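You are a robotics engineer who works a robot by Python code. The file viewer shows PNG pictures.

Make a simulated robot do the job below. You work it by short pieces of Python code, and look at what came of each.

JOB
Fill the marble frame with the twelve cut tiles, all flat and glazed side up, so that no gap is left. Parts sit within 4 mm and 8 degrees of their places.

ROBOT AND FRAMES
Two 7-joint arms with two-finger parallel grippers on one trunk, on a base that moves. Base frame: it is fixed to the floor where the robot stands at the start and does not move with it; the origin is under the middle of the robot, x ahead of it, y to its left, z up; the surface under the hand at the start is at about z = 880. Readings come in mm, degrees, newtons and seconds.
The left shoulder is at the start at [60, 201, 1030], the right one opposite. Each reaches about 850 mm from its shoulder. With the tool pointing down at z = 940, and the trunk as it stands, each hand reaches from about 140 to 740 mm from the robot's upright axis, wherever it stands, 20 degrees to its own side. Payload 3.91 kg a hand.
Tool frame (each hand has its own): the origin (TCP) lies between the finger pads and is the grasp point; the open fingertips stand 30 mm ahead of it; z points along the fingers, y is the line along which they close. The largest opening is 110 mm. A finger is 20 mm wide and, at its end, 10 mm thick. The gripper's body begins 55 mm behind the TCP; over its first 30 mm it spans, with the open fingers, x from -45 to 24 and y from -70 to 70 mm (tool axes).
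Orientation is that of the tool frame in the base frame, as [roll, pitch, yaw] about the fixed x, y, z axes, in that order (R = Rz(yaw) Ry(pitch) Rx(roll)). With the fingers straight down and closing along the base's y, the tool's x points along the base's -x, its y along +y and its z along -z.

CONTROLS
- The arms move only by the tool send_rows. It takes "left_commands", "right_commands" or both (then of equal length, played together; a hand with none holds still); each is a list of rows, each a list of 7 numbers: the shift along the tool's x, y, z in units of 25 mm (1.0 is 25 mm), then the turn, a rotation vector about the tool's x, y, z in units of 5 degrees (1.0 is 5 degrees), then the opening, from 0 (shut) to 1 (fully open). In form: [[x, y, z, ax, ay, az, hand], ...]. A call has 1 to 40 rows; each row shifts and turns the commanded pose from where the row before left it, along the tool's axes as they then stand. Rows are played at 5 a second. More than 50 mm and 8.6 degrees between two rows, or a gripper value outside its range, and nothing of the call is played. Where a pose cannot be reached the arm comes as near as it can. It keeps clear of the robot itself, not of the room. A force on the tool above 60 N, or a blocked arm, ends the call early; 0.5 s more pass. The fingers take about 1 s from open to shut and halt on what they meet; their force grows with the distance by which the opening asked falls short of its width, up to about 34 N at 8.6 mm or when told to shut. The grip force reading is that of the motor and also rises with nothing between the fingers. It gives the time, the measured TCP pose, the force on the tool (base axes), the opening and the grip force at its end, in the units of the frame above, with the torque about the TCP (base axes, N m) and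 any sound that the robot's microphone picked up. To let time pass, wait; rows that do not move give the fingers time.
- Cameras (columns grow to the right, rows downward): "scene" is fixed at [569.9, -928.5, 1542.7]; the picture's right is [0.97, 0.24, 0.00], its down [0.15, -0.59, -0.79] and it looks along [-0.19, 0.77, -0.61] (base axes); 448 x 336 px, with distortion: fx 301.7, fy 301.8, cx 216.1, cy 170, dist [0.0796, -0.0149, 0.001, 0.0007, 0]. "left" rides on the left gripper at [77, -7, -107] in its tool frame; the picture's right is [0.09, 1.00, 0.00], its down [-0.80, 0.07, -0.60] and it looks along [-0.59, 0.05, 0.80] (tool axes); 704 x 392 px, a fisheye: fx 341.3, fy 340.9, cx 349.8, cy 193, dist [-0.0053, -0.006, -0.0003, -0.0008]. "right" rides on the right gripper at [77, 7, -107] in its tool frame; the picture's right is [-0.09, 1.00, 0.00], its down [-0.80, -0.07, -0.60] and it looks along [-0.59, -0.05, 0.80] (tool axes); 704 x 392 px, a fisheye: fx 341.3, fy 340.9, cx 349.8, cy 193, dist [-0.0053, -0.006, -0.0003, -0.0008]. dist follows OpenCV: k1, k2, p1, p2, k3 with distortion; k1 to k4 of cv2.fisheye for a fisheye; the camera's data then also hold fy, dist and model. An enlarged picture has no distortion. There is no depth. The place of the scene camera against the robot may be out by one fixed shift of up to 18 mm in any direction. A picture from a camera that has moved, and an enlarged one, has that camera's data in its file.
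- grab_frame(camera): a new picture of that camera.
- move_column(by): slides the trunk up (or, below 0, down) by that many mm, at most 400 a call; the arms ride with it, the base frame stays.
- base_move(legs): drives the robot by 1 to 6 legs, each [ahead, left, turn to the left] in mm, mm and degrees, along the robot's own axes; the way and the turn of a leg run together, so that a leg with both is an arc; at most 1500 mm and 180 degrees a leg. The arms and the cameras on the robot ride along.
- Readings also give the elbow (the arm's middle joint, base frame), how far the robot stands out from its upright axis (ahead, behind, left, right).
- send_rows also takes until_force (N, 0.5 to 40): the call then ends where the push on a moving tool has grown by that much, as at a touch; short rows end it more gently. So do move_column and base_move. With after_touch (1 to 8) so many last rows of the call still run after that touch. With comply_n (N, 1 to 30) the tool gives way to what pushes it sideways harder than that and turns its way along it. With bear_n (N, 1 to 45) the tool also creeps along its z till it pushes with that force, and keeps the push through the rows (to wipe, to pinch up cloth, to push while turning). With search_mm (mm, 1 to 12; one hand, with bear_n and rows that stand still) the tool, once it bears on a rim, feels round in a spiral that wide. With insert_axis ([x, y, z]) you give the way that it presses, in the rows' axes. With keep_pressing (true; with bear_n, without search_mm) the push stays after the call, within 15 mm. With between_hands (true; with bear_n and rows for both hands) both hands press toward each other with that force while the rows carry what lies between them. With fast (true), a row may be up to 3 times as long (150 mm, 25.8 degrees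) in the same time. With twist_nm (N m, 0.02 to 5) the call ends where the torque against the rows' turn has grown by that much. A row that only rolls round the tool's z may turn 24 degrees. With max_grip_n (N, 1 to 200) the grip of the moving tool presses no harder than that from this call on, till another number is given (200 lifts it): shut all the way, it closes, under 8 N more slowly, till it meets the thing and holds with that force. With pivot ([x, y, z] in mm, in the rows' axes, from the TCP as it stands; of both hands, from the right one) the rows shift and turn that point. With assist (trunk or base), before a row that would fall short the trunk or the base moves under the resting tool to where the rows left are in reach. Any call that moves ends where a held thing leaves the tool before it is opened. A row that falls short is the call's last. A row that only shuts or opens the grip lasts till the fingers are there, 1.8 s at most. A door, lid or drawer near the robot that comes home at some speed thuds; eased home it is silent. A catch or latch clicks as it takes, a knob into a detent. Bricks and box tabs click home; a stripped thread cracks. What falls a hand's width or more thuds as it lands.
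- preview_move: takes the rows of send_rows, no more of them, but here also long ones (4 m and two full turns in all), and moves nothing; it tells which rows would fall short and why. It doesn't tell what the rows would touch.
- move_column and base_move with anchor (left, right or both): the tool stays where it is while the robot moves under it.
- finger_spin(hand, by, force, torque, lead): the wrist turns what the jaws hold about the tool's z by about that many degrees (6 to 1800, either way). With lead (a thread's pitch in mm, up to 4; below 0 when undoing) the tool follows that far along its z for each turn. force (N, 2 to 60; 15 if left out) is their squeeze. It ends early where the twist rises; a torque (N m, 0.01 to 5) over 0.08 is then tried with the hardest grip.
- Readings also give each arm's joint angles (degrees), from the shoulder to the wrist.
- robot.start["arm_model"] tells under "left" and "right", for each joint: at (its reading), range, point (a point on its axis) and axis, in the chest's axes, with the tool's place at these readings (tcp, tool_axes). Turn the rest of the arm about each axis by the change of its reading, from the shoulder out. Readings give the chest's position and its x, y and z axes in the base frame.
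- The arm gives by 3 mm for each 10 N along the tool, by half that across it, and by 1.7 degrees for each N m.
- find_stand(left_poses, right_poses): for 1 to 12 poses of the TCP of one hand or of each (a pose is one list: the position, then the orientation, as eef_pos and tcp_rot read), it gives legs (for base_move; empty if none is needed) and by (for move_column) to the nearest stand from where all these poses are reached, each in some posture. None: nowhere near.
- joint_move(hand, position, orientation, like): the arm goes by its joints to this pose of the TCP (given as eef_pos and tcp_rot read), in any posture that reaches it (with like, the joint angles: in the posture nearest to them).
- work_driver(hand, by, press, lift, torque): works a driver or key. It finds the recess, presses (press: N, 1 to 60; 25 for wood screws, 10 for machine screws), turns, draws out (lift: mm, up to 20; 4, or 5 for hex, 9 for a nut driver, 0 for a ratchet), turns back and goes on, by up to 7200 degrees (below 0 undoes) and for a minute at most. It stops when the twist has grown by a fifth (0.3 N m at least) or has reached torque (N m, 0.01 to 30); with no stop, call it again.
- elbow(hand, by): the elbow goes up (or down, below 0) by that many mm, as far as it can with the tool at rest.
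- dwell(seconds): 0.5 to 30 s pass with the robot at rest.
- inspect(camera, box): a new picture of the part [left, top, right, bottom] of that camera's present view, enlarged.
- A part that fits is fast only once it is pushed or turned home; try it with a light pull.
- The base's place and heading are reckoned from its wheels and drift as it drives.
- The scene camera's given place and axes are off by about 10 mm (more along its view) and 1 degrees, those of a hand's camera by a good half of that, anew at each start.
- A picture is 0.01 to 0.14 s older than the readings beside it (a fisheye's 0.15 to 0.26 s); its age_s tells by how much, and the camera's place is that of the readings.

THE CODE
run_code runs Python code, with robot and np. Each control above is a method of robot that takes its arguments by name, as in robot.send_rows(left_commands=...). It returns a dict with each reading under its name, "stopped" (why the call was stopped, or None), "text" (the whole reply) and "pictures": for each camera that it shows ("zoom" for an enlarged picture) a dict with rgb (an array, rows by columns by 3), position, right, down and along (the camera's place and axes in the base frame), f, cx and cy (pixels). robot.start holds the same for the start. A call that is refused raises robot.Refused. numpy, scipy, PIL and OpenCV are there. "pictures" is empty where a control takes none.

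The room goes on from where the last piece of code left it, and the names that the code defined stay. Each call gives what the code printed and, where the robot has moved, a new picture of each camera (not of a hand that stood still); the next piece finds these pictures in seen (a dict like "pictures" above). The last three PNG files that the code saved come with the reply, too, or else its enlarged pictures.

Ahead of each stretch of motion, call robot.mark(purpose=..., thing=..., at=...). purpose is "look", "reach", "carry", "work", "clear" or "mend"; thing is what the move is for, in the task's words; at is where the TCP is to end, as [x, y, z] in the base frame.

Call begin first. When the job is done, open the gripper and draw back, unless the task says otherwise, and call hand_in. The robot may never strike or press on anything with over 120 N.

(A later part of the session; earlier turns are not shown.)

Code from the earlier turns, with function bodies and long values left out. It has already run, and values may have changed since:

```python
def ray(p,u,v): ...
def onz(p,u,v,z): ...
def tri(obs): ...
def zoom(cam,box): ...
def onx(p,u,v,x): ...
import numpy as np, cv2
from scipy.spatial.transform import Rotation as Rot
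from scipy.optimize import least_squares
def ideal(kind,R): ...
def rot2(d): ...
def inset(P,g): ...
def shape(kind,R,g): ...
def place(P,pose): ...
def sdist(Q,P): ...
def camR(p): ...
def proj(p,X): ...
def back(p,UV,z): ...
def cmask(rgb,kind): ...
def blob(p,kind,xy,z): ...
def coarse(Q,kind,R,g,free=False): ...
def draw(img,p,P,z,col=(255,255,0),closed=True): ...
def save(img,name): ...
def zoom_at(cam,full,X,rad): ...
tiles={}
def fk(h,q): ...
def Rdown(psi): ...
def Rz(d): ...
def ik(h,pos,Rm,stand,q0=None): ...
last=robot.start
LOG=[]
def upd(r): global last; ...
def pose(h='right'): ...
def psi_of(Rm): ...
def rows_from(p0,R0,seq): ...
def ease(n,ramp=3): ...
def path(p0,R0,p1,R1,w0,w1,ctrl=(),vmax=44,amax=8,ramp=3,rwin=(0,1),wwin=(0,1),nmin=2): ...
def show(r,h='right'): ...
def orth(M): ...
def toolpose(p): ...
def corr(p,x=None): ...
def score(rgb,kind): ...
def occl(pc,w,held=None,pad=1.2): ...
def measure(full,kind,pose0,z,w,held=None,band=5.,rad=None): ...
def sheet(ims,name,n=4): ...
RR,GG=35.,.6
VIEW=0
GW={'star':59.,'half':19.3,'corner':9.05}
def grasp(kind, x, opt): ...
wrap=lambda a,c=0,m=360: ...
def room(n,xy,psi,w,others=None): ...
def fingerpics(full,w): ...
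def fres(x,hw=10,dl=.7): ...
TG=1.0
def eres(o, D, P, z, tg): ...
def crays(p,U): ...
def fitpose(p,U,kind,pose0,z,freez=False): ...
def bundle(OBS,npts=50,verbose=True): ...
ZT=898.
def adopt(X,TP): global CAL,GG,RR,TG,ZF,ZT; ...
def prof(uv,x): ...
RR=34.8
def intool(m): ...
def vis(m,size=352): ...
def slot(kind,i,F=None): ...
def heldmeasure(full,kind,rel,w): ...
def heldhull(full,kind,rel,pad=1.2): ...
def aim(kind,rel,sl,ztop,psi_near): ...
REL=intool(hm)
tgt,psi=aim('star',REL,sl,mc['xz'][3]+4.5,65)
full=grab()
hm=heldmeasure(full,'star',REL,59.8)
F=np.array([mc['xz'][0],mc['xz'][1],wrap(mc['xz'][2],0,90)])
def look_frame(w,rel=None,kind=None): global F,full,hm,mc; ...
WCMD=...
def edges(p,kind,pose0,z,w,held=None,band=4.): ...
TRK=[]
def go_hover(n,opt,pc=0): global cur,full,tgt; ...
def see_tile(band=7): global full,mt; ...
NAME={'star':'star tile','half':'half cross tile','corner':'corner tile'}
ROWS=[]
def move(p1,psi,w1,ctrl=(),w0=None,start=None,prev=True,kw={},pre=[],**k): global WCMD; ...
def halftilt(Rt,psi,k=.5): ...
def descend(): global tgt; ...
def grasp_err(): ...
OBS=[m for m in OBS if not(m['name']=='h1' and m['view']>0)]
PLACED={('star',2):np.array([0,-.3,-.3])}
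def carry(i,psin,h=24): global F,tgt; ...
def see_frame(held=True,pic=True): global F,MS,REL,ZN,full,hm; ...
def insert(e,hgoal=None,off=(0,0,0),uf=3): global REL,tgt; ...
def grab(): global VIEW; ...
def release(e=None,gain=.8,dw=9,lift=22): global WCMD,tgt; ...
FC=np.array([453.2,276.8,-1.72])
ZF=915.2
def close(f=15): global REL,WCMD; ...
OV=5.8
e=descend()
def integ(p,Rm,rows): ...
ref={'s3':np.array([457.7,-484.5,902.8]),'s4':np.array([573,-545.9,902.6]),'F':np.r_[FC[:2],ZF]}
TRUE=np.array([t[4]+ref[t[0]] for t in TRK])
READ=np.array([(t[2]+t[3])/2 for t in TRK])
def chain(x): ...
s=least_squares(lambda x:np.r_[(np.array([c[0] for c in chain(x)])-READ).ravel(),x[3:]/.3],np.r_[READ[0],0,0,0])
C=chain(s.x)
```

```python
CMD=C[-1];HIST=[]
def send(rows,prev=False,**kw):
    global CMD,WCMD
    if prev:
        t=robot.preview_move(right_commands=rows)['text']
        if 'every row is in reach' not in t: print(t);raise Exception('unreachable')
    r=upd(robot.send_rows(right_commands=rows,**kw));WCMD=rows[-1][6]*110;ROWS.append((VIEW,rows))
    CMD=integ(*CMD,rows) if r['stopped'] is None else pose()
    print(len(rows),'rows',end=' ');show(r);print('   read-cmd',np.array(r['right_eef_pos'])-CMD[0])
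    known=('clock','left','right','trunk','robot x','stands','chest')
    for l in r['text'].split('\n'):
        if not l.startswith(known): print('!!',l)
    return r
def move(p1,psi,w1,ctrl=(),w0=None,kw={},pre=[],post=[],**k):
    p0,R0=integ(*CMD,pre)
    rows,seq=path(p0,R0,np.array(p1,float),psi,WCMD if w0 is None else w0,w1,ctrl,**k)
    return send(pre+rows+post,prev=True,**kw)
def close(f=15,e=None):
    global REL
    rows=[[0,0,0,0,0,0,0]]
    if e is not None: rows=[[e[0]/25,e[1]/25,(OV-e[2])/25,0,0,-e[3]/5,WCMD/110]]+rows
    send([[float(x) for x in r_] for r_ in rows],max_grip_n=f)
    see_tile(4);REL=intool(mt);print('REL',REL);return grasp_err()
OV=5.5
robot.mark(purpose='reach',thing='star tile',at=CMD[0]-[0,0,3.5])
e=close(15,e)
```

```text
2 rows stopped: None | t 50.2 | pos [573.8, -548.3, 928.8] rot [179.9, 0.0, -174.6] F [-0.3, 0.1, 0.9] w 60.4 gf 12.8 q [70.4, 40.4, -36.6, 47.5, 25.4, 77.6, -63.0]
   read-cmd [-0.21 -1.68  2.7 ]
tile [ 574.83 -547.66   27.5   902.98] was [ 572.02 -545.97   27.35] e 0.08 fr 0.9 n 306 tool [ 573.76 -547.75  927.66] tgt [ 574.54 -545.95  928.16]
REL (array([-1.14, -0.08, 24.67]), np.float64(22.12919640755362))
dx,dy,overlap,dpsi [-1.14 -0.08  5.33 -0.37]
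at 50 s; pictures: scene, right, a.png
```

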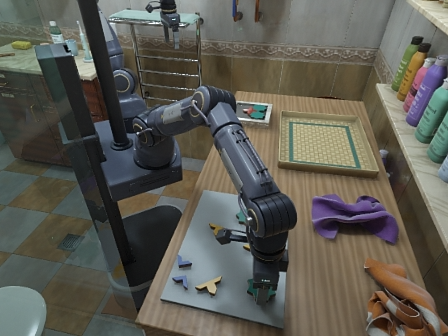

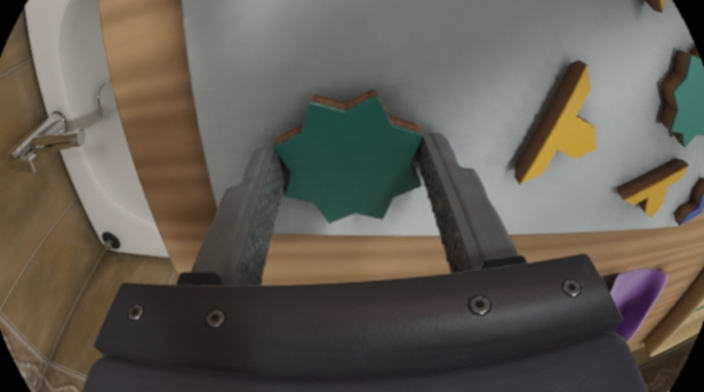

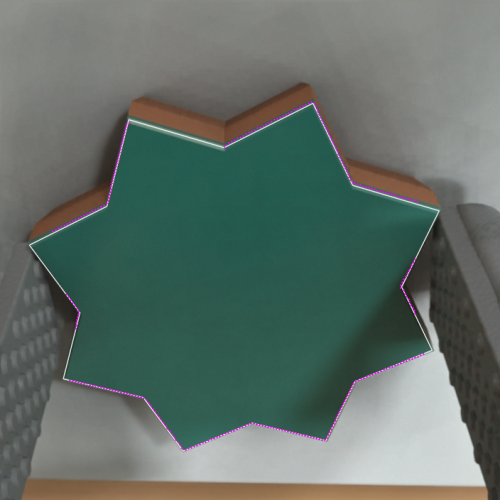

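```python
def carry(i,psin,h=22):
    global tgt,F
    k=cur['k'];cur['i']=i;sl=slot(k,i,FC);tgt,psi=aim(k,REL,sl,ZF+h,psin);cur['ppsi']=psi;print('psi',psi)
    tgt=tgt-np.mean(FOFF[-4:],0);pt=CMD[0]
    robot.mark(purpose='carry',thing=NAME[k],at=tgt-[0,0,h-6])
    move(tgt,psi,0,ctrl=[pt+[0,0,40],np.r_[pt[:2]*.98+tgt[:2]*.02,1010],np.r_[tgt[:2]*.96+pt[:2]*.04,1020],tgt+[0,0,30]],rwin=(.04,.96))
    F=FC.copy();tiles.pop(cur['n'],None)
    return sf('hover')
def sf(tag,held=True):
    e=see_frame(held);o=TRK[-1][4]+np.r_[FC[:2],ZF]-CMD[0];cur['off']=o;HIST.append((tag,cur['n'],o));print('true-cmd',o);return e
FOFF=[np.array([.7,-.5,.5])]
def insert(e,hgoal=None,off=(0,0,0),uf=3):
    global tgt,REL
    REL=intool(hm);hgoal=30-REL[0][2]+1.2 if hgoal is None else hgoal
    dth=off[2]-e[2];psi=wrap(psi_of(CMD[1]))+dth;dz=e[3]-hgoal
    tgt=CMD[0]+CMD[1]@REL[0]+[off[0]-e[0],off[1]-e[1],-dz]-Rdown(psi)@REL[0]
    if dz>10: tgt=tgt+np.clip(.5*(cur['off']-np.mean(FOFF[-4:],0)),-1,1)
    robot.mark(purpose='carry',thing=NAME[cur['k']],at=tgt)
    if dz>10: r=move(tgt,psi,0,ctrl=[tgt+[0,0,dz-2.5],tgt+[0,0,dz-5],tgt+[0,0,dz-8]],vmax=4,ramp=2,rwin=(0,.45),kw=dict(until_force=uf))
    else: r=move(tgt,psi,0,ctrl=[tgt+[0,0,dz*.7]],vmax=2,ramp=1,kw=dict(until_force=uf))
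    e=sf('in')
    if r['stopped'] is None and dz>10: FOFF.append(cur['off'])
    return e
def release(e=None,gain=.8,dw=9,lift=22):
    global tgt
    w=last['right_width']+dw;pre=[]
    if e is not None:
        dz=np.clip(e[3]-(30-intool(hm)[0][2]+1.2),0,3)
        if np.hypot(e[0],e[1])>.6 or dz>1:
            d=CMD[1].T@np.array([-e[0]*gain,-e[1]*gain,-dz])/25;pre=[[*map(float,d),0,0,0,0],[0]*7]
    pre.append([0,0,0,0,0,0,w/110]);p0,R0=integ(*CMD,pre);tgt=p0+[0,0,lift]
    robot.mark(purpose='clear',thing=NAME[cur['k']],at=tgt)
    move(tgt,R0,w,w0=w,vmax=12,ramp=1.5,pre=pre)
    PLACED[(cur['k'],cur['i'])]=np.zeros(3)
    sf('lift',False)
    if ('cross',0) in MS:
        for q,m in MS.items():
            if q[0]=='star' and len(m['U'])>150: PLACED[q]=m['xj']-slot(*q,F)
e=carry(3,110)
```

```text
psi 111.15080359244635
24 rows stopped: None | t 56.0 | pos [418.7, 312.3, 959.8] rot [-179.6, -0.3, -69.1] F [-0.6, 0.2, -1.3] w 60.3 gf 14.1 q [-19.6, 46.6, 9.3, 76.4, -27.0, 69.2, -33.0]
   read-cmd [-0.61  0.5  -1.57]
held (array([-1.16, -0.06, 24.81]), np.float64(22.445905686134978)) e 0.14 fr 0.99 346
tool [419.57 311.23 959.68] tgt [419.31 311.8  961.37] F [454.16 275.18  -1.7 ] Z 915.66
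   ('cross', 0) own z 0.84 e 0.14 fr 0.95 310 off 
   ('star', 2) own z -0.38 e 0.07 fr 1.0 310 off [-0.47 -0.6  -0.18]
   ('star', 1) own z -0.02 e 0.05 fr 1.0 373 off [-0.49  0.34  0.28]
ERR x,y,th,h [-1.22  1.44  0.27 19.2 ]
true-cmd [-0.71  1.05 -2.15]
at 56 s; pictures: scene, right, a.png
```

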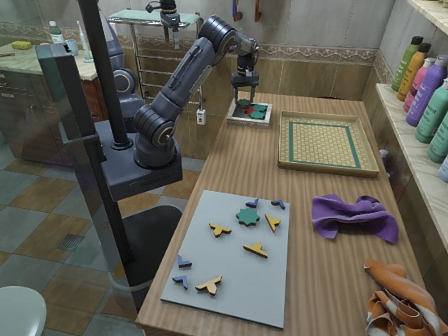

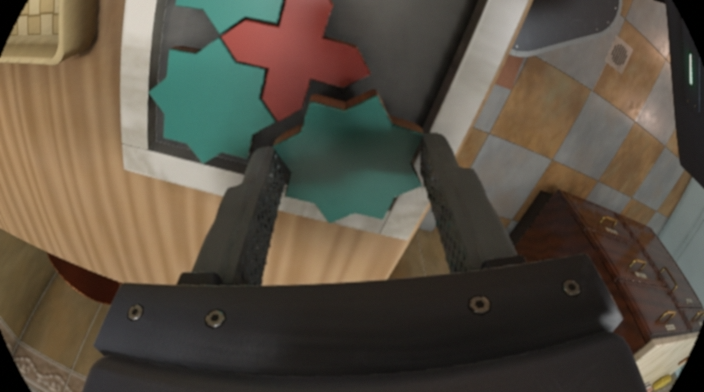

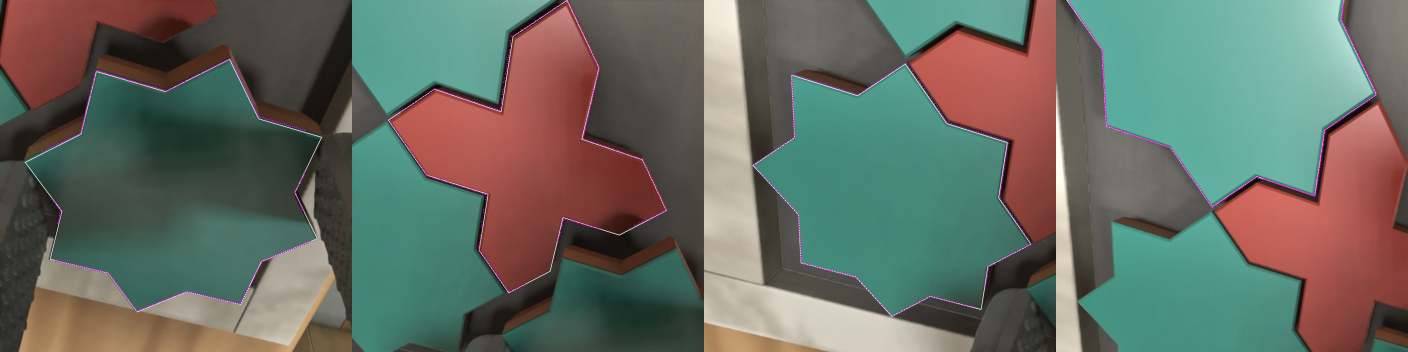

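```python
def okin(e): return last['stopped'] is None and np.hypot(e[0],e[1])<2.3 and e[3]<30-intool(hm)[0][2]+4.5 and abs(intool(hm)[0][2]-REL[0][2])<1.2 and hm['fr']>.7
e=insert(e)
if okin(e): release(e)
```

```text
6 rows stopped: None | t 57.5 | pos [420.2, 312.1, 945.4] rot [-179.6, -0.3, -69.1] F [0.0, -0.3, -1.2] w 60.3 gf 13.1 q [-19.0, 47.3, 9.0, 77.5, -27.4, 67.1, -32.9]
   read-cmd [ 0.38  0.96 -2.16]
held (array([-1.07, -0.02, 24.49]), np.float64(22.556614646707146)) e 0.15 fr 0.99 347
tool [420.88 310.68 943.88] tgt [419.82 311.14 947.56] F [453.98 276.29  -1.66] Z 912.04
   ('cross', 0) own z 0.87 e 0.15 fr 0.98 322 off 
   ('star', 2) own z -0.21 e 0.07 fr 1.0 341 off [-0.42 -0.5  -0.21]
   ('star', 1) own z -0.05 e 0.06 fr 1.0 381 off [-0.53  0.35  0.27]
ERR x,y,th,h [ 0.31 -0.27  0.39  7.34]
true-cmd [ 0.28  0.05 -0.52]
3 rows stopped: None | t 58.9 | pos [420.4, 310.1, 967.2] rot [-179.5, -0.2, -69.5] F [0.2, -0.2, -0.4] w 69.4 gf 0.0 q [-19.6, 45.7, 9.3, 76.1, -26.7, 70.1, -33.0]
   read-cmd [ 0.58 -1.04 -2.36]
tool [420.74 310.39 967.38] tgt [419.82 311.14 969.56] F [453.64 278.28  -1.74] Z 921.99
   ('cross', 0) own z 1.06 e 0.15 fr 0.94 309 off 
   ('star', 2) own z -0.54 e 0.06 fr 1.0 356 off [-0.34 -0.56 -0.21]
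   ('star', 1) own z 0.0 e 0.05 fr 1.0 389 off [-0.46  0.31  0.27]
   ('star', 3) own z -0.31 e 0.11 fr 1.0 373 off [ 0.03 -0.93  0.02]
true-cmd [ 0.48 -2.23 -8.97]
at 59 s; pictures: scene, right, a.png
```

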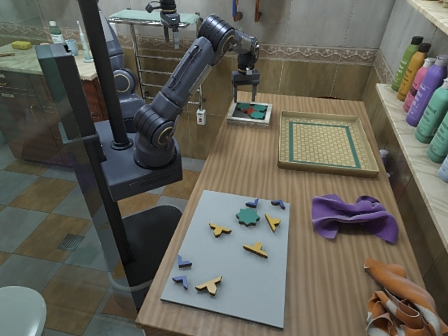

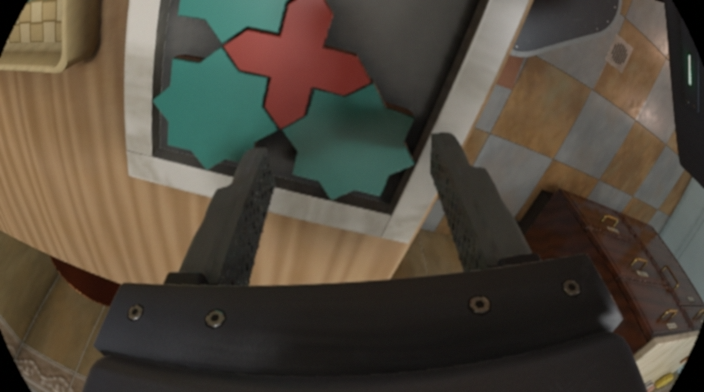

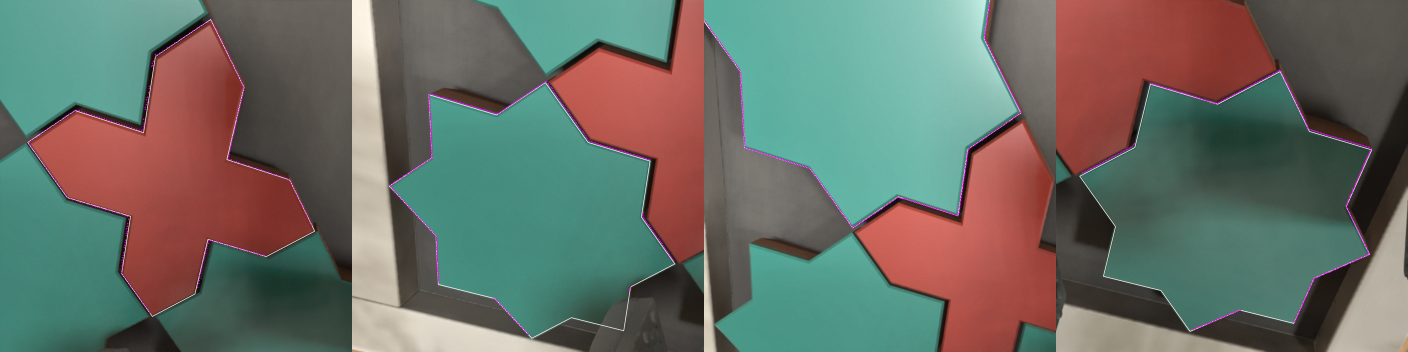

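```python
print(full['age_s'],[m['p']['age_s'] for m in MS.values()],seen['right']['age_s'],[toolpose(m['p'])[0] for m in MS.values()])
sf('lift2',False);print(full['age_s'])
```

```text
0.239 [0.239, 0.239, 0.239, 0.239] 0.239 [array([420.74, 310.39, 967.38]), array([420.74, 310.39, 967.38]), array([420.74, 310.39, 967.38]), array([420.74, 310.39, 967.38])]
tool [420.74 310.39 967.38] tgt [419.82 311.14 969.56] F [453.64 278.26  -1.72] Z 922.07
   ('cross', 0) own z 1.0 e 0.15 fr 0.96 313 off 
   ('star', 2) own z -0.61 e 0.08 fr 1.0 360 off [-0.34 -0.58 -0.21]
   ('star', 1) own z -0.1 e 0.05 fr 1.0 386 off [-0.47  0.29  0.25]
   ('star', 3) own z -0.03 e 0.11 fr 1.0 326 off [ 0.07 -0.93  0.04]
true-cmd [ 0.47 -2.21 -9.05]
0.239
at 59 s; pictures: a.png
```

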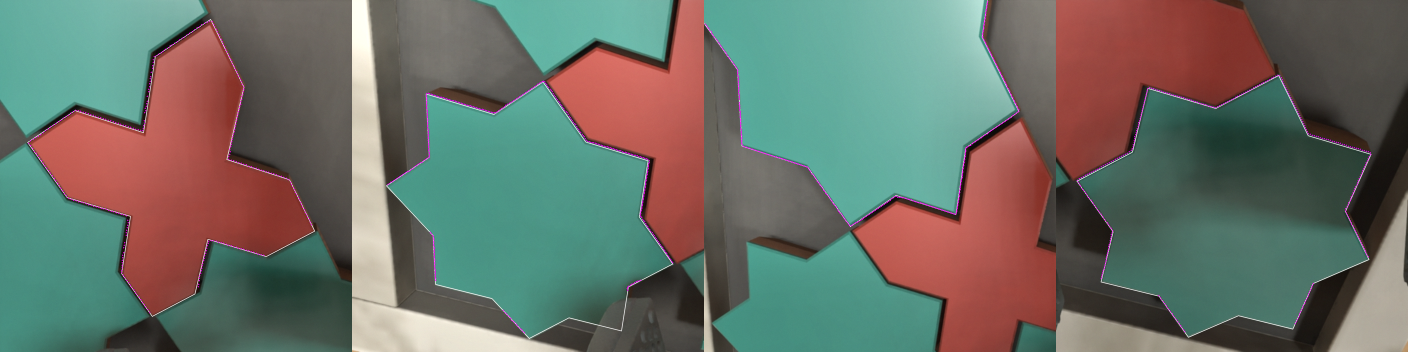

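```python
CH=[(rows,np.array(l['right_eef_pos']),l['right_tcp_rot']) for (v,rows),l in zip(ROWS,LOG[-len(ROWS):])]
CH0=C[0]
def refit():
    global CMD
    def ch(x):
        p=CH0[0]+x[:3];Rm=Rot.from_rotvec(np.radians(x[3:6])).as_matrix()@CH0[1];out=[]
        for a_,b_ in rel: out.append((p+Rm@a_,Rm@b_))
        return out
    rel=[];c=(np.zeros(3),np.eye(3))
    for rows,_,_ in CH: c=integ(*c,rows);rel.append(c)
    def f(x):
        o=ch(x);return np.r_[np.concatenate([np.r_[c[0]-h[1],np.degrees((Rot.from_matrix(c[1])*Rot.from_euler('xyz',h[2],degrees=True).inv()).as_rotvec())/.4] for c,h in zip(o,CH)]),x[:3]/2,x[3:]/.4]
    s=least_squares(f,np.zeros(6));new=ch(s.x)[-1];print('cmd refit by',new[0]-CMD[0]);CMD=new;return s.fun[:-6].reshape(-1,6)
print(refit())
_send=send
def send(rows,prev=False,**kw):
    global CH,CH0
    r=_send(rows,prev,**kw)
    if r['stopped'] is None: CH.append((rows,np.array(r['right_eef_pos']),r['right_tcp_rot']))
    else: CH=[];CH0=CMD
    return r
def move(p1,psi,w1,ctrl=(),w0=None,kw={},pre=[],rest=3,**k):
    p0,R0=integ(*CMD,pre)
    rows,seq=path(p0,R0,np.array(p1,float),psi,WCMD if w0 is None else w0,w1,ctrl,**k)
    return send(pre+rows+[[0,0,0,0,0,0,rows[-1][6]]]*rest,prev=True,**kw)
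FOFF=[np.zeros(3)]
def go_hover(n,opt,pc=0):
    global cur,full,tgt
    k,x=tiles[n];xy,psi=grasp(k,x,opt);psi=wrap(psi,pc);w=GW[k]+14;cur=dict(n=n,k=k,psi=psi,w=w,opt=opt)
    if len(tiles)>1: rm=room(n,xy,psi,w);print('room',rm,'psi',psi);assert rm[0]>3
    pt=CMD[0];tgt=np.r_[xy,ZT+30+16]
    robot.mark(purpose='reach',thing=NAME[k],at=[*xy,ZT+25])
    r=move(tgt,psi,w,ctrl=[np.r_[pt[:2],max(pt[2]+15,985)],np.r_[pt[:2]*.97+xy*.03,1010],np.r_[xy*.96+pt[:2]*.04,1005],tgt+[0,0,25]],rwin=(.03,.97),wwin=(.1,.5))
    see_tile();print('true-cmd',TRK[-1][4]+np.r_[x[:2],ZT]-CMD[0])
def descend():
    global tgt
    e=grasp_err();tgt=CMD[0]+CMD[1]@[e[0],e[1],OV-e[2]]
    robot.mark(purpose='reach',thing=NAME[cur['k']],at=tgt)
    move(tgt,psi_of(CMD[1])+e[3],WCMD,ctrl=[tgt+[0,0,16],tgt+[0,0,9]],vmax=9,ramp=2)
    tiles[cur['n']][1]=mt['xz'][:3].copy()
    see_tile();return grasp_err()
def okgrasp(e): return mt['fr']>.7 and mt['e']<.18 and abs(e[0])<3.5 and abs(e[1])<3.5 and 1.5<e[2]<9 and abs(e[3])<3
def fine(e): return abs(e[0])<1.3 and abs(e[1])<2 and 4.3<e[2]<6.7
go_hover('s2',0);OBS.append(mt)
assert mt['fr']>.7 and mt['e']<.16
e=descend()
if okgrasp(e): e=close(15,None if fine(e) else e)
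```

```text
cmd refit by [ 0.21 -0.21 -1.2 ]
[[-0.99 -0.88  0.39 -0.13 -0.24  0.46]
 [-0.19 -0.48 -0.51 -0.13 -0.24  0.46]
 [ 0.81  0.86 -1.76  0.35 -0.36  0.6 ]
 [-0.61  0.01 -0.28  0.59 -0.19  0.93]
 [ 0.38 -0.79 -0.79  0.03 -0.14 -0.08]
 [ 1.07  0.52  1.74  0.11 -0.01 -0.24]
 [-0.88  0.66 -0.08  0.31  0.21  0.55]
 [-0.    1.27 -1.32 -0.12 -0.59 -0.4 ]
 [ 0.88 -0.72  0.37  0.07  0.29  0.51]
 [-0.02 -1.21  0.96  0.08  0.29 -0.17]
 [-0.36  0.83  1.16 -0.24  0.44  0.83]]
room (np.float64(9.2), 'h4') psi 69.86729711863899
22 rows stopped: None | t 64.0 | pos [519.5, -338.1, 950.4] rot [180.0, 0.0, -110.3] F [-0.3, -0.1, 0.3] w 72.5 gf 0.1 q [36.7, 9.3, -36.0, 97.7, -1.0, 55.6, -101.5]
   read-cmd [0.65 2.15 2.03]
tile [ 518.86 -338.82   47.36  902.84] was [ 518.85 -340.25   47.37] e 0.09 fr 1.0 n 322 tool [ 519.13 -338.1   950.74] tgt [ 518.85 -340.25  948.37]
true-cmd [0.27 0.72 1.9 ]
dx,dy,overlap,dpsi [  0.55   0.08 -17.91   0.02]
7 rows stopped: None | t 65.5 | pos [519.8, -338.5, 925.5] rot [180.0, 0.0, -110.3] F [0.3, -0.8, 0.8] w 72.5 gf 0.0 q [38.5, 12.2, -35.7, 99.3, 1.5, 51.3, -103.6]
   read-cmd [1.22 2.24 0.54]
tile [ 519.36 -339.86   47.29  903.42] was [ 518.86 -338.82   47.36] e 0.1 fr 1.0 n 323 tool [ 518.57 -338.86  925.12] tgt [ 518.58 -340.74  924.96]
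dx,dy,overlap,dpsi [ 0.57 -1.09  8.29  0.  ]
2 rows stopped: None | t 66.8 | pos [520.8, -341.2, 928.8] rot [179.9, -0.1, -110.3] F [0.6, 0.6, 1.0] w 59.8 gf 13.2 q [38.5, 12.3, -35.7, 98.7, 1.4, 52.0, -103.5]
   read-cmd [1.39 0.45 1.04]
tile [ 521.92 -341.33   46.94  903.46] was [ 518.86 -338.82   47.36] e 0.08 fr 1.0 n 340 tool [ 521.96 -341.4   927.79] tgt [ 518.58 -340.74  924.96]
REL (array([-0.17,  0.05, 24.33]), np.float64(-22.848000654737064))
dx,dy,overlap,dpsi [-0.17  0.05  5.67 -0.35]
at 67 s; pictures: scene, right, a.png
```

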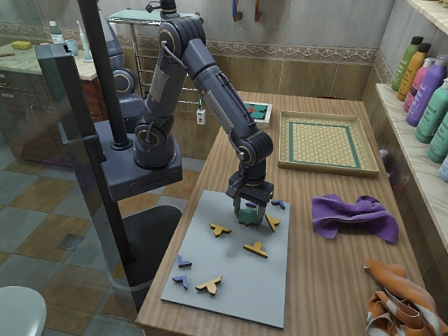

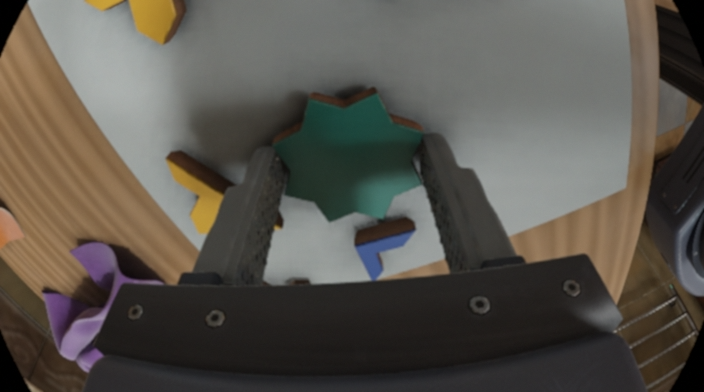

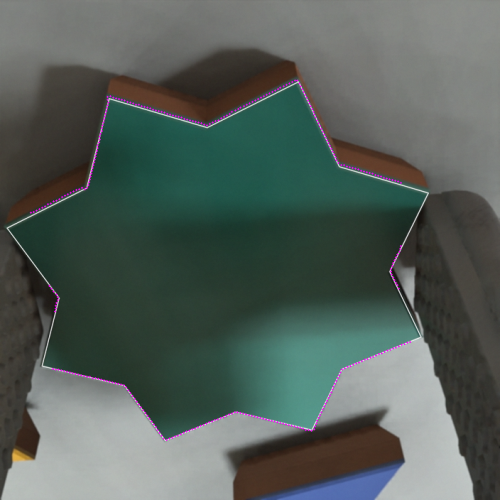

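```python
e=carry(0,155)
def okhover(e): return ('cross',0) in MS and MS[('cross',0)]['fr']>.8 and hm['fr']>.7 and np.hypot(e[0],e[1])<6 and abs(e[2])<3 and e[3]>17 and abs(intool(hm)[0][2]-REL[0][2])<1.2
if okhover(e):
    e=insert(e)
    if okin(e): release(e)
```

```text
psi 156.12800065473706
21 rows stopped: None | t 71.7 | pos [418.9, 243.2, 961.7] rot [180.0, 0.2, -24.0] F [-0.1, -0.2, -0.4] w 59.9 gf 12.2 q [-13.7, 36.4, 11.3, 90.9, -27.7, 64.5, -78.9]
   read-cmd [ 1.11 -0.06  0.17]
held (array([ 0.48,  0.05, 23.19]), np.float64(-22.654977597830708)) e 0.1 fr 0.94 304
tool [419.34 242.29 960.92] tgt [417.79 243.26 961.53] F [454.6  274.74  -1.65] Z 914.7
   ('cross', 0) own z 0.45 e 0.09 fr 0.92 341 off 
   ('star', 2) own z -0.54 e 0.11 fr 1.0 304 off [-0.48 -0.8  -0.22]
   ('star', 1) own z 0.54 e 0.07 fr 1.0 356 off [-0.36  0.05  0.36]
   ('star', 3) own z -2.29 e 0.11 fr 1.0 329 off [-0.15 -1.15  0.01]
ERR x,y,th,h [ 0.68  0.82  0.06 23.03]
true-cmd [ 0.16  1.08 -0.11]
9 rows stopped: None | t 73.7 | pos [418.4, 244.9, 947.2] rot [180.0, 0.2, -24.0] F [0.8, 0.6, -0.5] w 59.9 gf 12.6 q [-13.4, 37.8, 10.8, 91.8, -28.4, 62.2, -78.4]
   read-cmd [1.21 1.92 0.75]
held (array([ 0.56,  0.1 , 22.9 ]), np.float64(-22.688961952293198)) e 0.12 fr 0.94 323
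tool [418.19 244.09 945.36] tgt [417.19 242.98 946.45] F [453.87 276.9   -1.68] Z 914.64
   ('cross', 0) own z 0.51 e 0.1 fr 0.92 327 off 
   ('star', 2) own z -0.39 e 0.13 fr 0.98 360 off [-0.39 -0.74 -0.31]
   ('star', 1) own z 0.61 e 0.07 fr 1.0 353 off [-0.37 -0.01  0.34]
   ('star', 3) own z -0.54 e 0.14 fr 1.0 389 off [-0.25 -0.91 -0.05]
ERR x,y,th,h [ 0.3   0.35 -0.02  7.81]
true-cmd [ 0.33  1.   -0.53]
6 rows stopped: None | t 75.5 | pos [418.6, 243.8, 969.3] rot [-179.9, -0.1, -24.1] F [0.4, 0.4, 0.1] w 68.8 gf 0.0 q [-14.0, 35.8, 11.4, 90.5, -27.7, 65.5, -78.8]
   read-cmd [1.41 0.82 0.85]
tool [419.51 243.96 968.36] tgt [417.19 242.98 968.45] F [455.8  277.42  -1.68] Z 915.73
   ('cross', 0) own z 0.98 e 0.14 fr 0.91 288 off 
   ('star', 2) own z -0.84 e 0.12 fr 1.0 307 off [-0.39 -0.73 -0.23]
   ('star', 1) own z 0.38 e 0.05 fr 1.0 357 off [-0.37  0.2   0.31]
   ('star', 3) own z -0.75 e 0.15 fr 1.0 358 off [ 0.03 -1.04 -0.1 ]
   ('star', 0) own z 0.28 e 0.11 fr 0.99 341 off [0.05 0.16 0.05]
true-cmd [-0.28  0.36 -0.63]
at 76 s; pictures: scene, right, a.png
```

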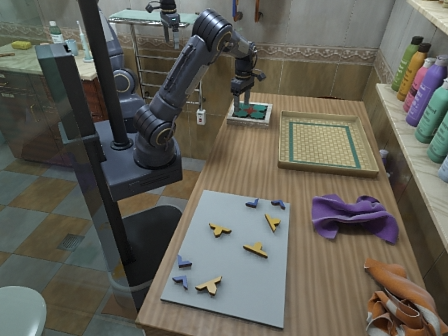

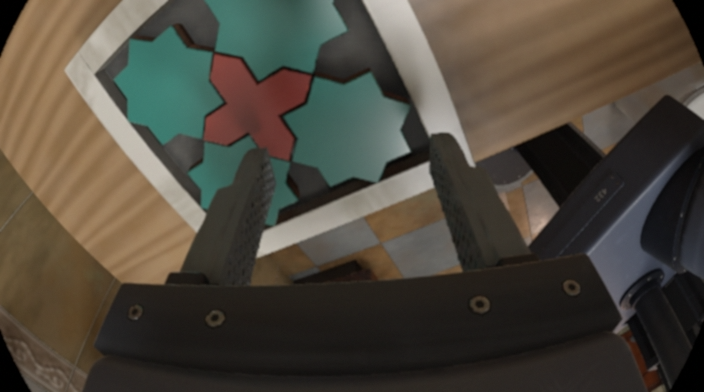

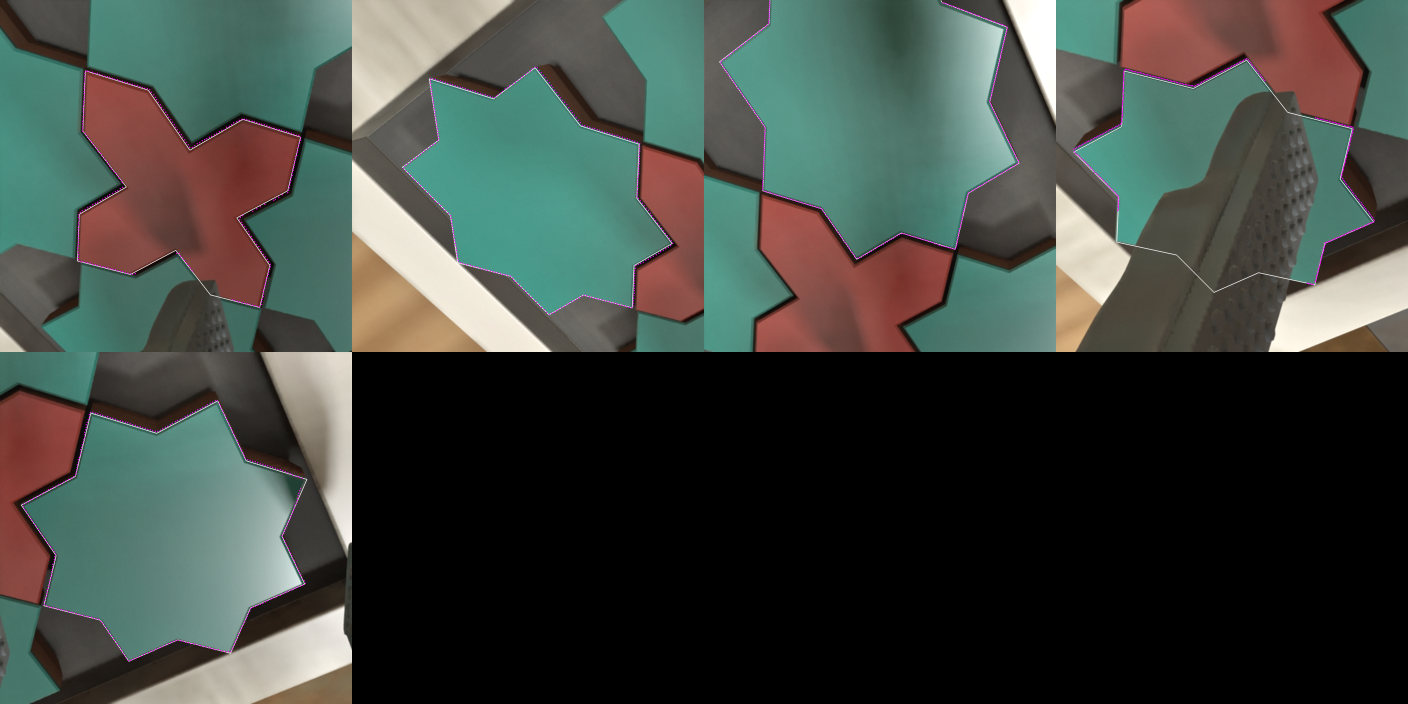

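```python
print(PLACED);refit()
ZTC=[903.2,901.4,903.4]
def descend():
    global tgt
    e=grasp_err();tgt=CMD[0]+CMD[1]@[e[0],e[1],OV-e[2]]
    za=np.mean(ZTC)+30-OV;print('z rel, abs',tgt[2],za);tgt[2]=.4*tgt[2]+.6*za
    robot.mark(purpose='reach',thing=NAME[cur['k']],at=tgt)
    move(tgt,psi_of(CMD[1])+e[3],WCMD,ctrl=[tgt+[0,0,16],tgt+[0,0,9]],vmax=9,ramp=2)
    tiles[cur['n']][1]=mt['xz'][:3].copy()
    see_tile();return grasp_err()
def grasp(kind,x,opt):
    if kind=='star': return np.array(x[:2]),x[2]+22.5+45*opt
    if kind=='half': return place(np.array([[22.2,0]]),x)[0],x[2]+180*opt
    if kind=='corner': return place(np.array([[22.2,5.06] if opt%2==0 else [5.06,22.2]]),x)[0],x[2]+90*opt
go_hover('h4',0)
assert mt['fr']>.7 and mt['e']<.18 and abs(mt['xz'][3]-ZT)<4
e=descend()
```

```text
{('star', 2): array([-0.39, -0.73, -0.23]), ('star', 1): array([-0.37,  0.2 ,  0.31]), ('star', 3): array([ 0.03, -1.04, -0.1 ]), ('star', 0): array([0.05, 0.16, 0.05])}
cmd refit by [0.49 0.45 0.29]
room (np.float64(35.0), 'c4') psi 24.777448100943275
24 rows stopped: None | t 81.0 | pos [599.7, -340.8, 947.4] rot [-179.9, -0.3, -155.2] F [0.6, -0.5, -0.1] w 33.8 gf 0.0 q [41.0, 21.0, -30.7, 80.9, 3.4, 62.0, -54.9]
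   read-cmd [ 1.45  2.06 -0.97]
tile [ 581.96 -350.76  384.2   897.84] was [ 578.09 -352.17  384.78] e 0.14 fr 0.82 n 313 tool [ 598.83 -341.9   946.36] tgt [ 598.25 -342.86  948.37]
true-cmd [-3.29 -0.44  2.52]
Traceback (most recent call last):
  File "code47", line 17, in <module>
    assert mt['fr']>.7 and mt['e']<.18 and abs(mt['xz'][3]-ZT)<4
           ^^^^^^^^^^^^^^^^^^^^^^^^^^^^^^^^^^^^^^^^^^^^^^^^^^^^^
AssertionError
at 81 s; pictures: scene, right, a.png
```

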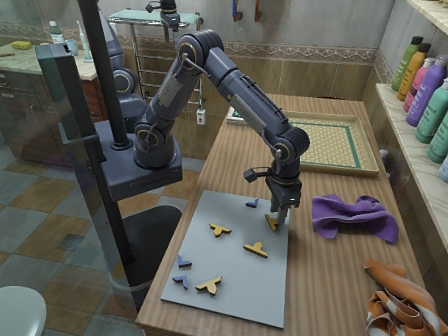

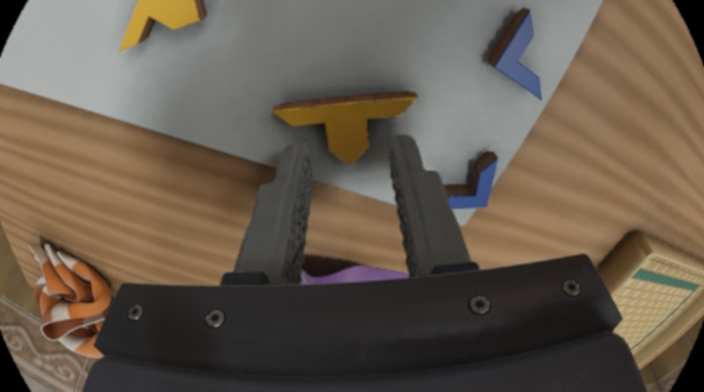

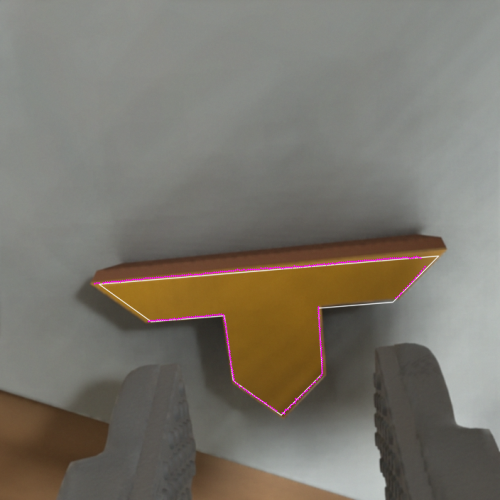

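```python
def score(rgb,kind):
    f=cv2.GaussianBlur(rgb.astype(np.float32),(0,0),0.9);R,G,B=f[...,0],f[...,1],f[...,2];S=R+G+B+15
    if kind=='star': return np.minimum((G-R)/S,(G-B)/S*3+.12)
    if kind=='half': return np.minimum((G-B)/S-0.6*np.maximum(R-G,0)/S,(R-G)/S*8+.2)
    if kind=='corner': return np.minimum((B-G)/S,(B-R)/S)
    if kind=='cross': return (R-G)/S-1.2*np.maximum(G-B,0)/S
LASTB=0
def fitpose(p,U,kind,pose0,z,freez=False):
    global LASTB
    pc=corr(p);P=shape(kind,RR,GG);U=U[::max(1,len(U)//300)];D=crays(p,U)@camR(pc).T
    f0=lambda x:sdist(back(pc,U,x[3] if freez else z)[:,:2],place(P,x))
    wb=30 if kind=='star' else .1
    f=lambda x:np.r_[eres(pc['position'],D,place(P,x),x[3] if freez else z,TG)+x[-1],x[-1]*wb]
    x=[*pose0[:3],z] if freez else list(pose0[:3])
    x=np.r_[least_squares(f0,x,loss='cauchy',f_scale=1.5).x,0]
    for fs in (.5,.15): x=least_squares(f,x,loss='cauchy',f_scale=fs).x
    e=f(x)[:-1];ok=np.abs(e)<.45;LASTB=x[-1]
    return x[:-1],U[ok],np.sqrt(np.mean(e[ok]**2)),ok.mean()
see_tile();print(fitpose(mt['p'],mt['U'],'half',mt['xz'],mt['xz'][3],True)[0],LASTB);ims=[vis(mt,704)]
for n in ['c3','h3']:
    k,x=tiles[n];m=measure(full,k,x,ZT,34,band=6);fitpose(m['p'],m['U'],k,m['xz'],m['xz'][3],True);print(n,m['xz'],x,round(m['e'],2),round(m['fr'],2),LASTB)
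ims.append(np.clip(mt['p']['rgb']*1.5,0,255).astype(np.uint8));sheet(ims,'a.png')
```

```text
tile [ 579.52 -351.8   384.84  903.37] was [ 578.09 -352.17  384.78] e 0.16 fr 0.95 n 358 tool [ 598.83 -341.9   946.36] tgt [ 598.25 -342.86  948.37]
[ 579.5  -351.82  384.89  903.38] 0.34277240712294604
c3 [ 539.86 -296.61   84.35  904.46] [ 538.78 -296.31   84.2 ] 0.06 1.0 -0.019259046360840245
h3 [ 551.07 -453.99   72.91  904.91] [ 549.71 -455.49   72.84] 0.12 1.0 0.323775891524437
at 81 s; pictures: a.png
```

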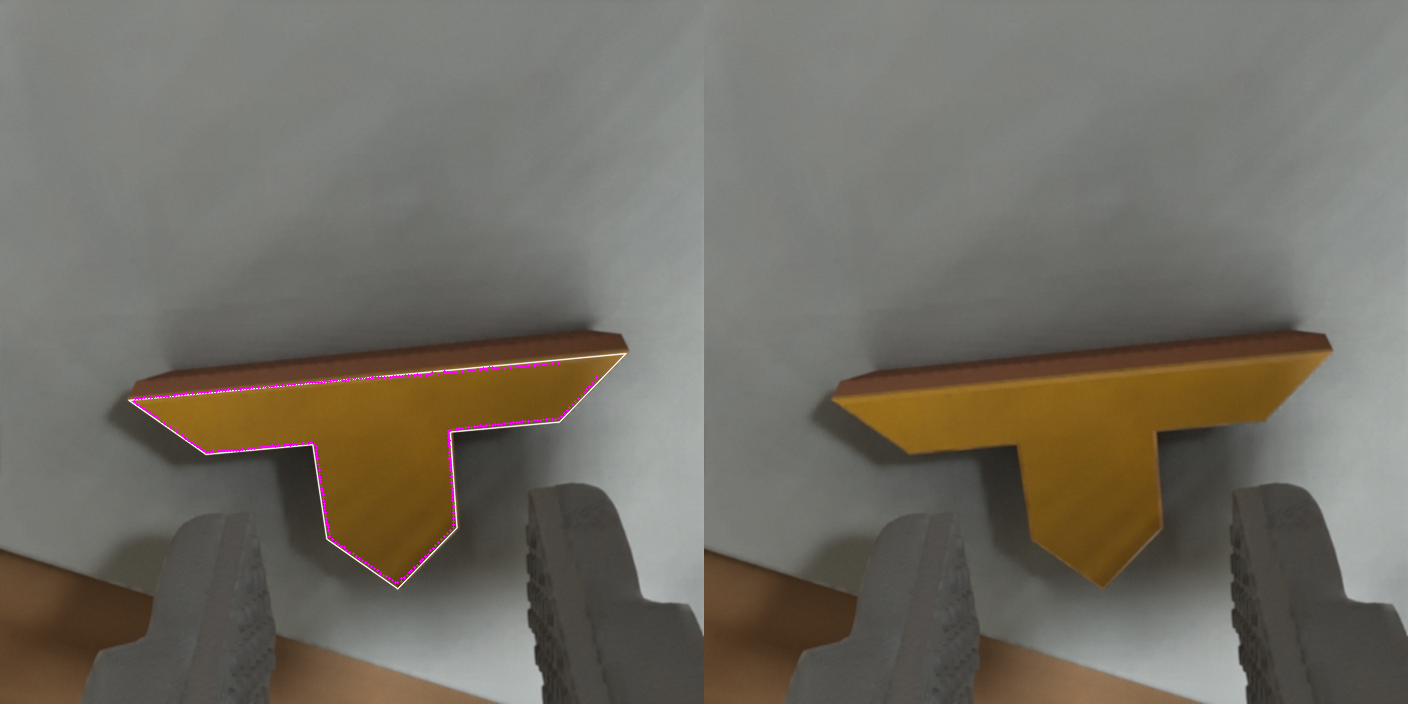

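```python
_score=score
def score(rgb,kind):
    if kind!='half': return _score(rgb,kind)
    f=cv2.GaussianBlur(rgb.astype(np.float32),(0,0),0.9);R,G,B=f[...,0],f[...,1],f[...,2]
    s=np.minimum((G-B)-0.7*np.maximum(R-G,0),(R-G)*4+20)/170
    return np.sign(s)*np.abs(s)**.75*.8
see_tile();print(fitpose(mt['p'],mt['U'],'half',mt['xz'],mt['xz'][3],True)[0],LASTB);ims=[vis(mt,704)]
for n in ['h3']:
    k,x=tiles[n];m=measure(full,k,x,ZT,34,band=6);fitpose(m['p'],m['U'],k,m['xz'],m['xz'][3],True);print(n,m['xz'],x,round(m['e'],2),round(m['fr'],2),LASTB)
ims.append(vis(m,704));sheet(ims,'a.png')
```

```text
tile [ 579.34 -351.87  384.9   903.57] was [ 578.09 -352.17  384.78] e 0.08 fr 0.99 n 393 tool [ 598.83 -341.9   946.36] tgt [ 598.25 -342.86  948.37]
[ 579.33 -351.87  384.9   903.58] 0.08993496478549472
h3 [ 550.91 -453.83   72.93  905.2 ] [ 549.71 -455.49   72.84] 0.04 1.0 0.16339133633679911
at 81 s; pictures: a.png
```

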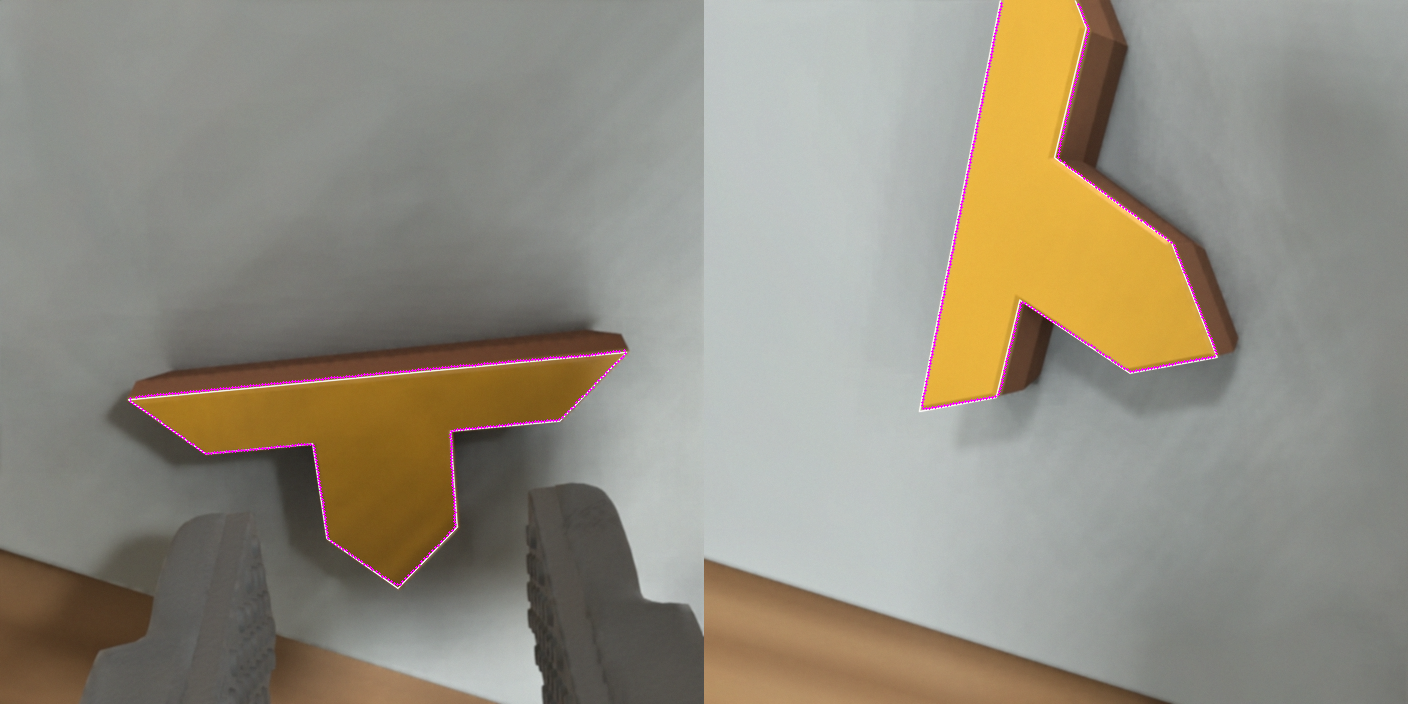

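```python
e=descend()
if okgrasp(e): e=close(15,None if fine(e) else e)
```

```text
dx,dy,overlap,dpsi [ -0.57  -0.79 -12.79   0.11]
z rel, abs 930.0767363865459 927.1666666666666
7 rows stopped: None | t 82.5 | pos [599.3, -342.6, 928.1] rot [-179.9, -0.2, -155.3] F [0.4, 0.1, -0.1] w 33.8 gf 0.0 q [42.1, 22.9, -30.2, 81.8, 4.5, 59.3, -55.7]
   read-cmd [ 0.21  0.74 -0.23]
tile [ 581.07 -353.26  384.87  902.67] was [ 579.34 -351.87  384.9 ] e 0.14 fr 0.89 n 298 tool [ 600.68 -343.9   927.25] tgt [ 599.09 -343.34  928.33]
dx,dy,overlap,dpsi [-0.62 -0.18  5.42  0.08]
1 rows stopped: None | t 84.2 | pos [599.3, -342.8, 927.9] rot [-179.8, -0.1, -155.2] F [0.1, -0.1, 1.1] w 18.2 gf 13.4 q [42.3, 22.9, -30.2, 81.9, 4.6, 59.2, -55.9]
   read-cmd [ 0.21  0.54 -0.43]
tile [ 580.6  -353.68  384.5   904.27] was [ 579.34 -351.87  384.9 ] e 0.09 fr 0.96 n 356 tool [ 600.68 -344.17  927.01] tgt [ 599.09 -343.34  928.33]
REL (array([22.13, -0.14, 22.83]), np.float64(-0.3040215450484993))
dx,dy,overlap,dpsi [-0.07 -0.26  7.25 -0.3 ]
at 84 s; pictures: scene, right, a.png
```

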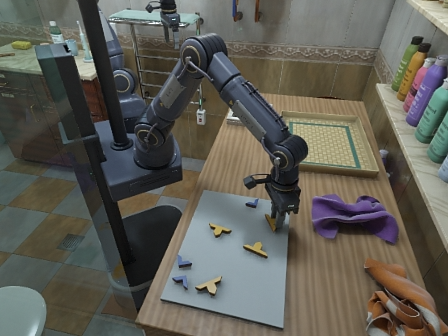

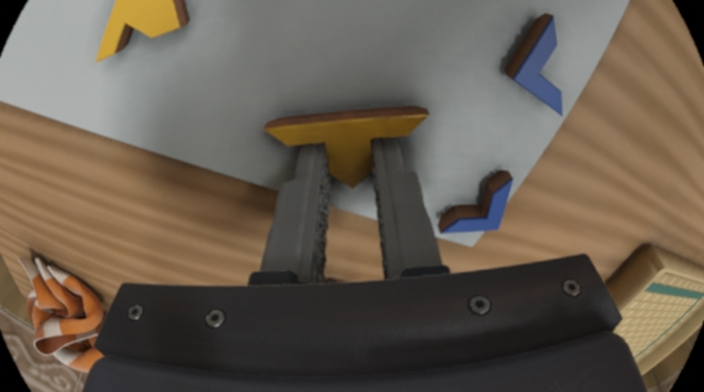

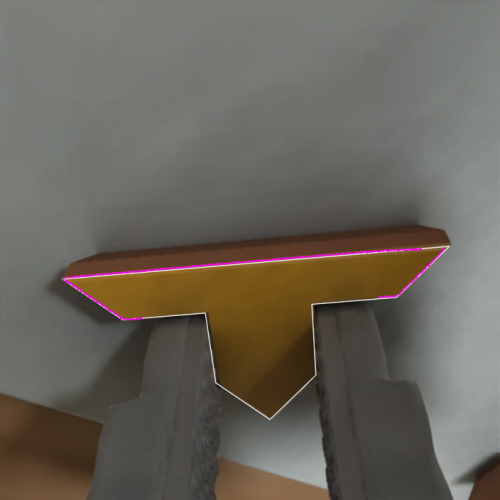

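```python
ZPLANE=None
def occl(pc,w,held=None,pad=.9):
    pt,Rt=pc['tool'];m=np.zeros(pc['rgb'].shape[:2],np.uint8);hs=[];zm=min(30+pad,pt[2]-ZPLANE+.5)
    for s in (-1,1):
        hs.append(np.array([[x,s*y,z] for x in(-10-pad,10+pad) for y in (w/2-pad,w/2+11+pad) for z in(zm,-5)])@Rt.T+pt)
        hs.append(np.array([[x,s*y,z] for x in(-10.5-pad,10.5+pad) for y in (w/2-pad*.6,w/2+17+pad) for z in(8,-55)])@Rt.T+pt)
    hs.append(np.array([[x,y,z] for x in(-45,26) for y in (-72,72) for z in(-54,-60)])@Rt.T+pt)
    if held is not None: hs+=held if isinstance(held,list) else [held]
    for H in hs: cv2.fillConvexPoly(m,cv2.convexHull(np.clip(proj(pc,H),-2e4,2e4).astype(np.int32)),1)
    return m
_edges=edges
def edges(p,kind,pose0,z,w,held=None,band=4.):
    global ZPLANE
    ZPLANE=z;return _edges(p,kind,pose0,z,w,held,band)
tiles['h4'][1]=mt['xz'][:3].copy()
for i in range(2):
    see_tile(4);REL=intool(mt);print(REL)
save(vis(mt,704),'b.png')
ZTC.append(CMD[0][2]-REL[0][2])
def pocket(k,i):
    if k=='star': return np.zeros(3)
    if k=='corner': return np.r_[PLACED[('star',i)][:2]/2,0]
    o=(PLACED[('star',i)][:2]+PLACED[('star',(i-1)%4)][:2])/2;n=rot2(FC[2]+90*i)[:,0]
    return np.r_[o-n*(n@o)/2,0]
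print([pocket('half',i) for i in range(4)])
e=carry(1,88)
```

```text
tile [ 580.42 -353.72  384.6   904.52] was [ 580.6  -353.68  384.5 ] e 0.09 fr 0.91 n 305 tool [ 600.68 -344.17  927.01] tgt [ 599.09 -343.34  928.33]
(array([22.31, -0.11, 22.58]), np.float64(-0.20786875927183246))
tile [ 580.43 -353.71  384.62  904.49] was [ 580.6  -353.68  384.5 ] e 0.09 fr 0.92 n 306 tool [ 600.68 -344.17  927.01] tgt [ 599.09 -343.34  928.33]
(array([22.3 , -0.1 , 22.61]), np.float64(-0.1881275165662828))
[array([ 0.01, -0.44,  0.  ]), array([-0.16,  0.09,  0.  ]), array([-0.19, -0.27,  0.  ]), array([-0.17, -0.44,  0.  ])]
psi 88.46812751656628
21 rows stopped: None | t 89.3 | pos [450.1, 228.9, 959.0] rot [180.0, 0.0, -91.6] F [-0.1, -0.4, -0.3] w 18.2 gf 13.0 q [-16.3, 35.8, 1.2, 89.5, -22.4, 62.7, -20.2]
   read-cmd [-1.36 -0.59 -1.07]
held (array([23.06,  0.16, 20.82]), np.float64(-0.33709961039733116)) e 0.09 fr 0.96 331
tool [450.64 228.79 956.8 ] tgt [451.46 229.49 960.07] F [453.23 276.67  -2.  ] Z 914.04
   ('cross', 0) own z -0.98 e 0.14 fr 0.99 589 off 
   ('star', 2) own z -1.73 e 0.07 fr 1.0 251 off [-0.09 -0.19 -0.28]
   ('star', 1) own z -0.26 e 0.04 fr 1.0 303 off [ 0.2  -0.08  0.71]
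   ('star', 3) own z -0.36 e 0.14 fr 1.0 491 off [-0.1  -0.85  0.44]
   ('star', 0) own z 0.29 e 0.04 fr 1.0 335 off [ 0.26 -0.32  0.29]
ERR x,y,th,h [-0.97 -1.91  0.16 22.02]
true-cmd [-0.85 -0.57 -2.12]
at 89 s; pictures: scene, right, b.png, a.png
```

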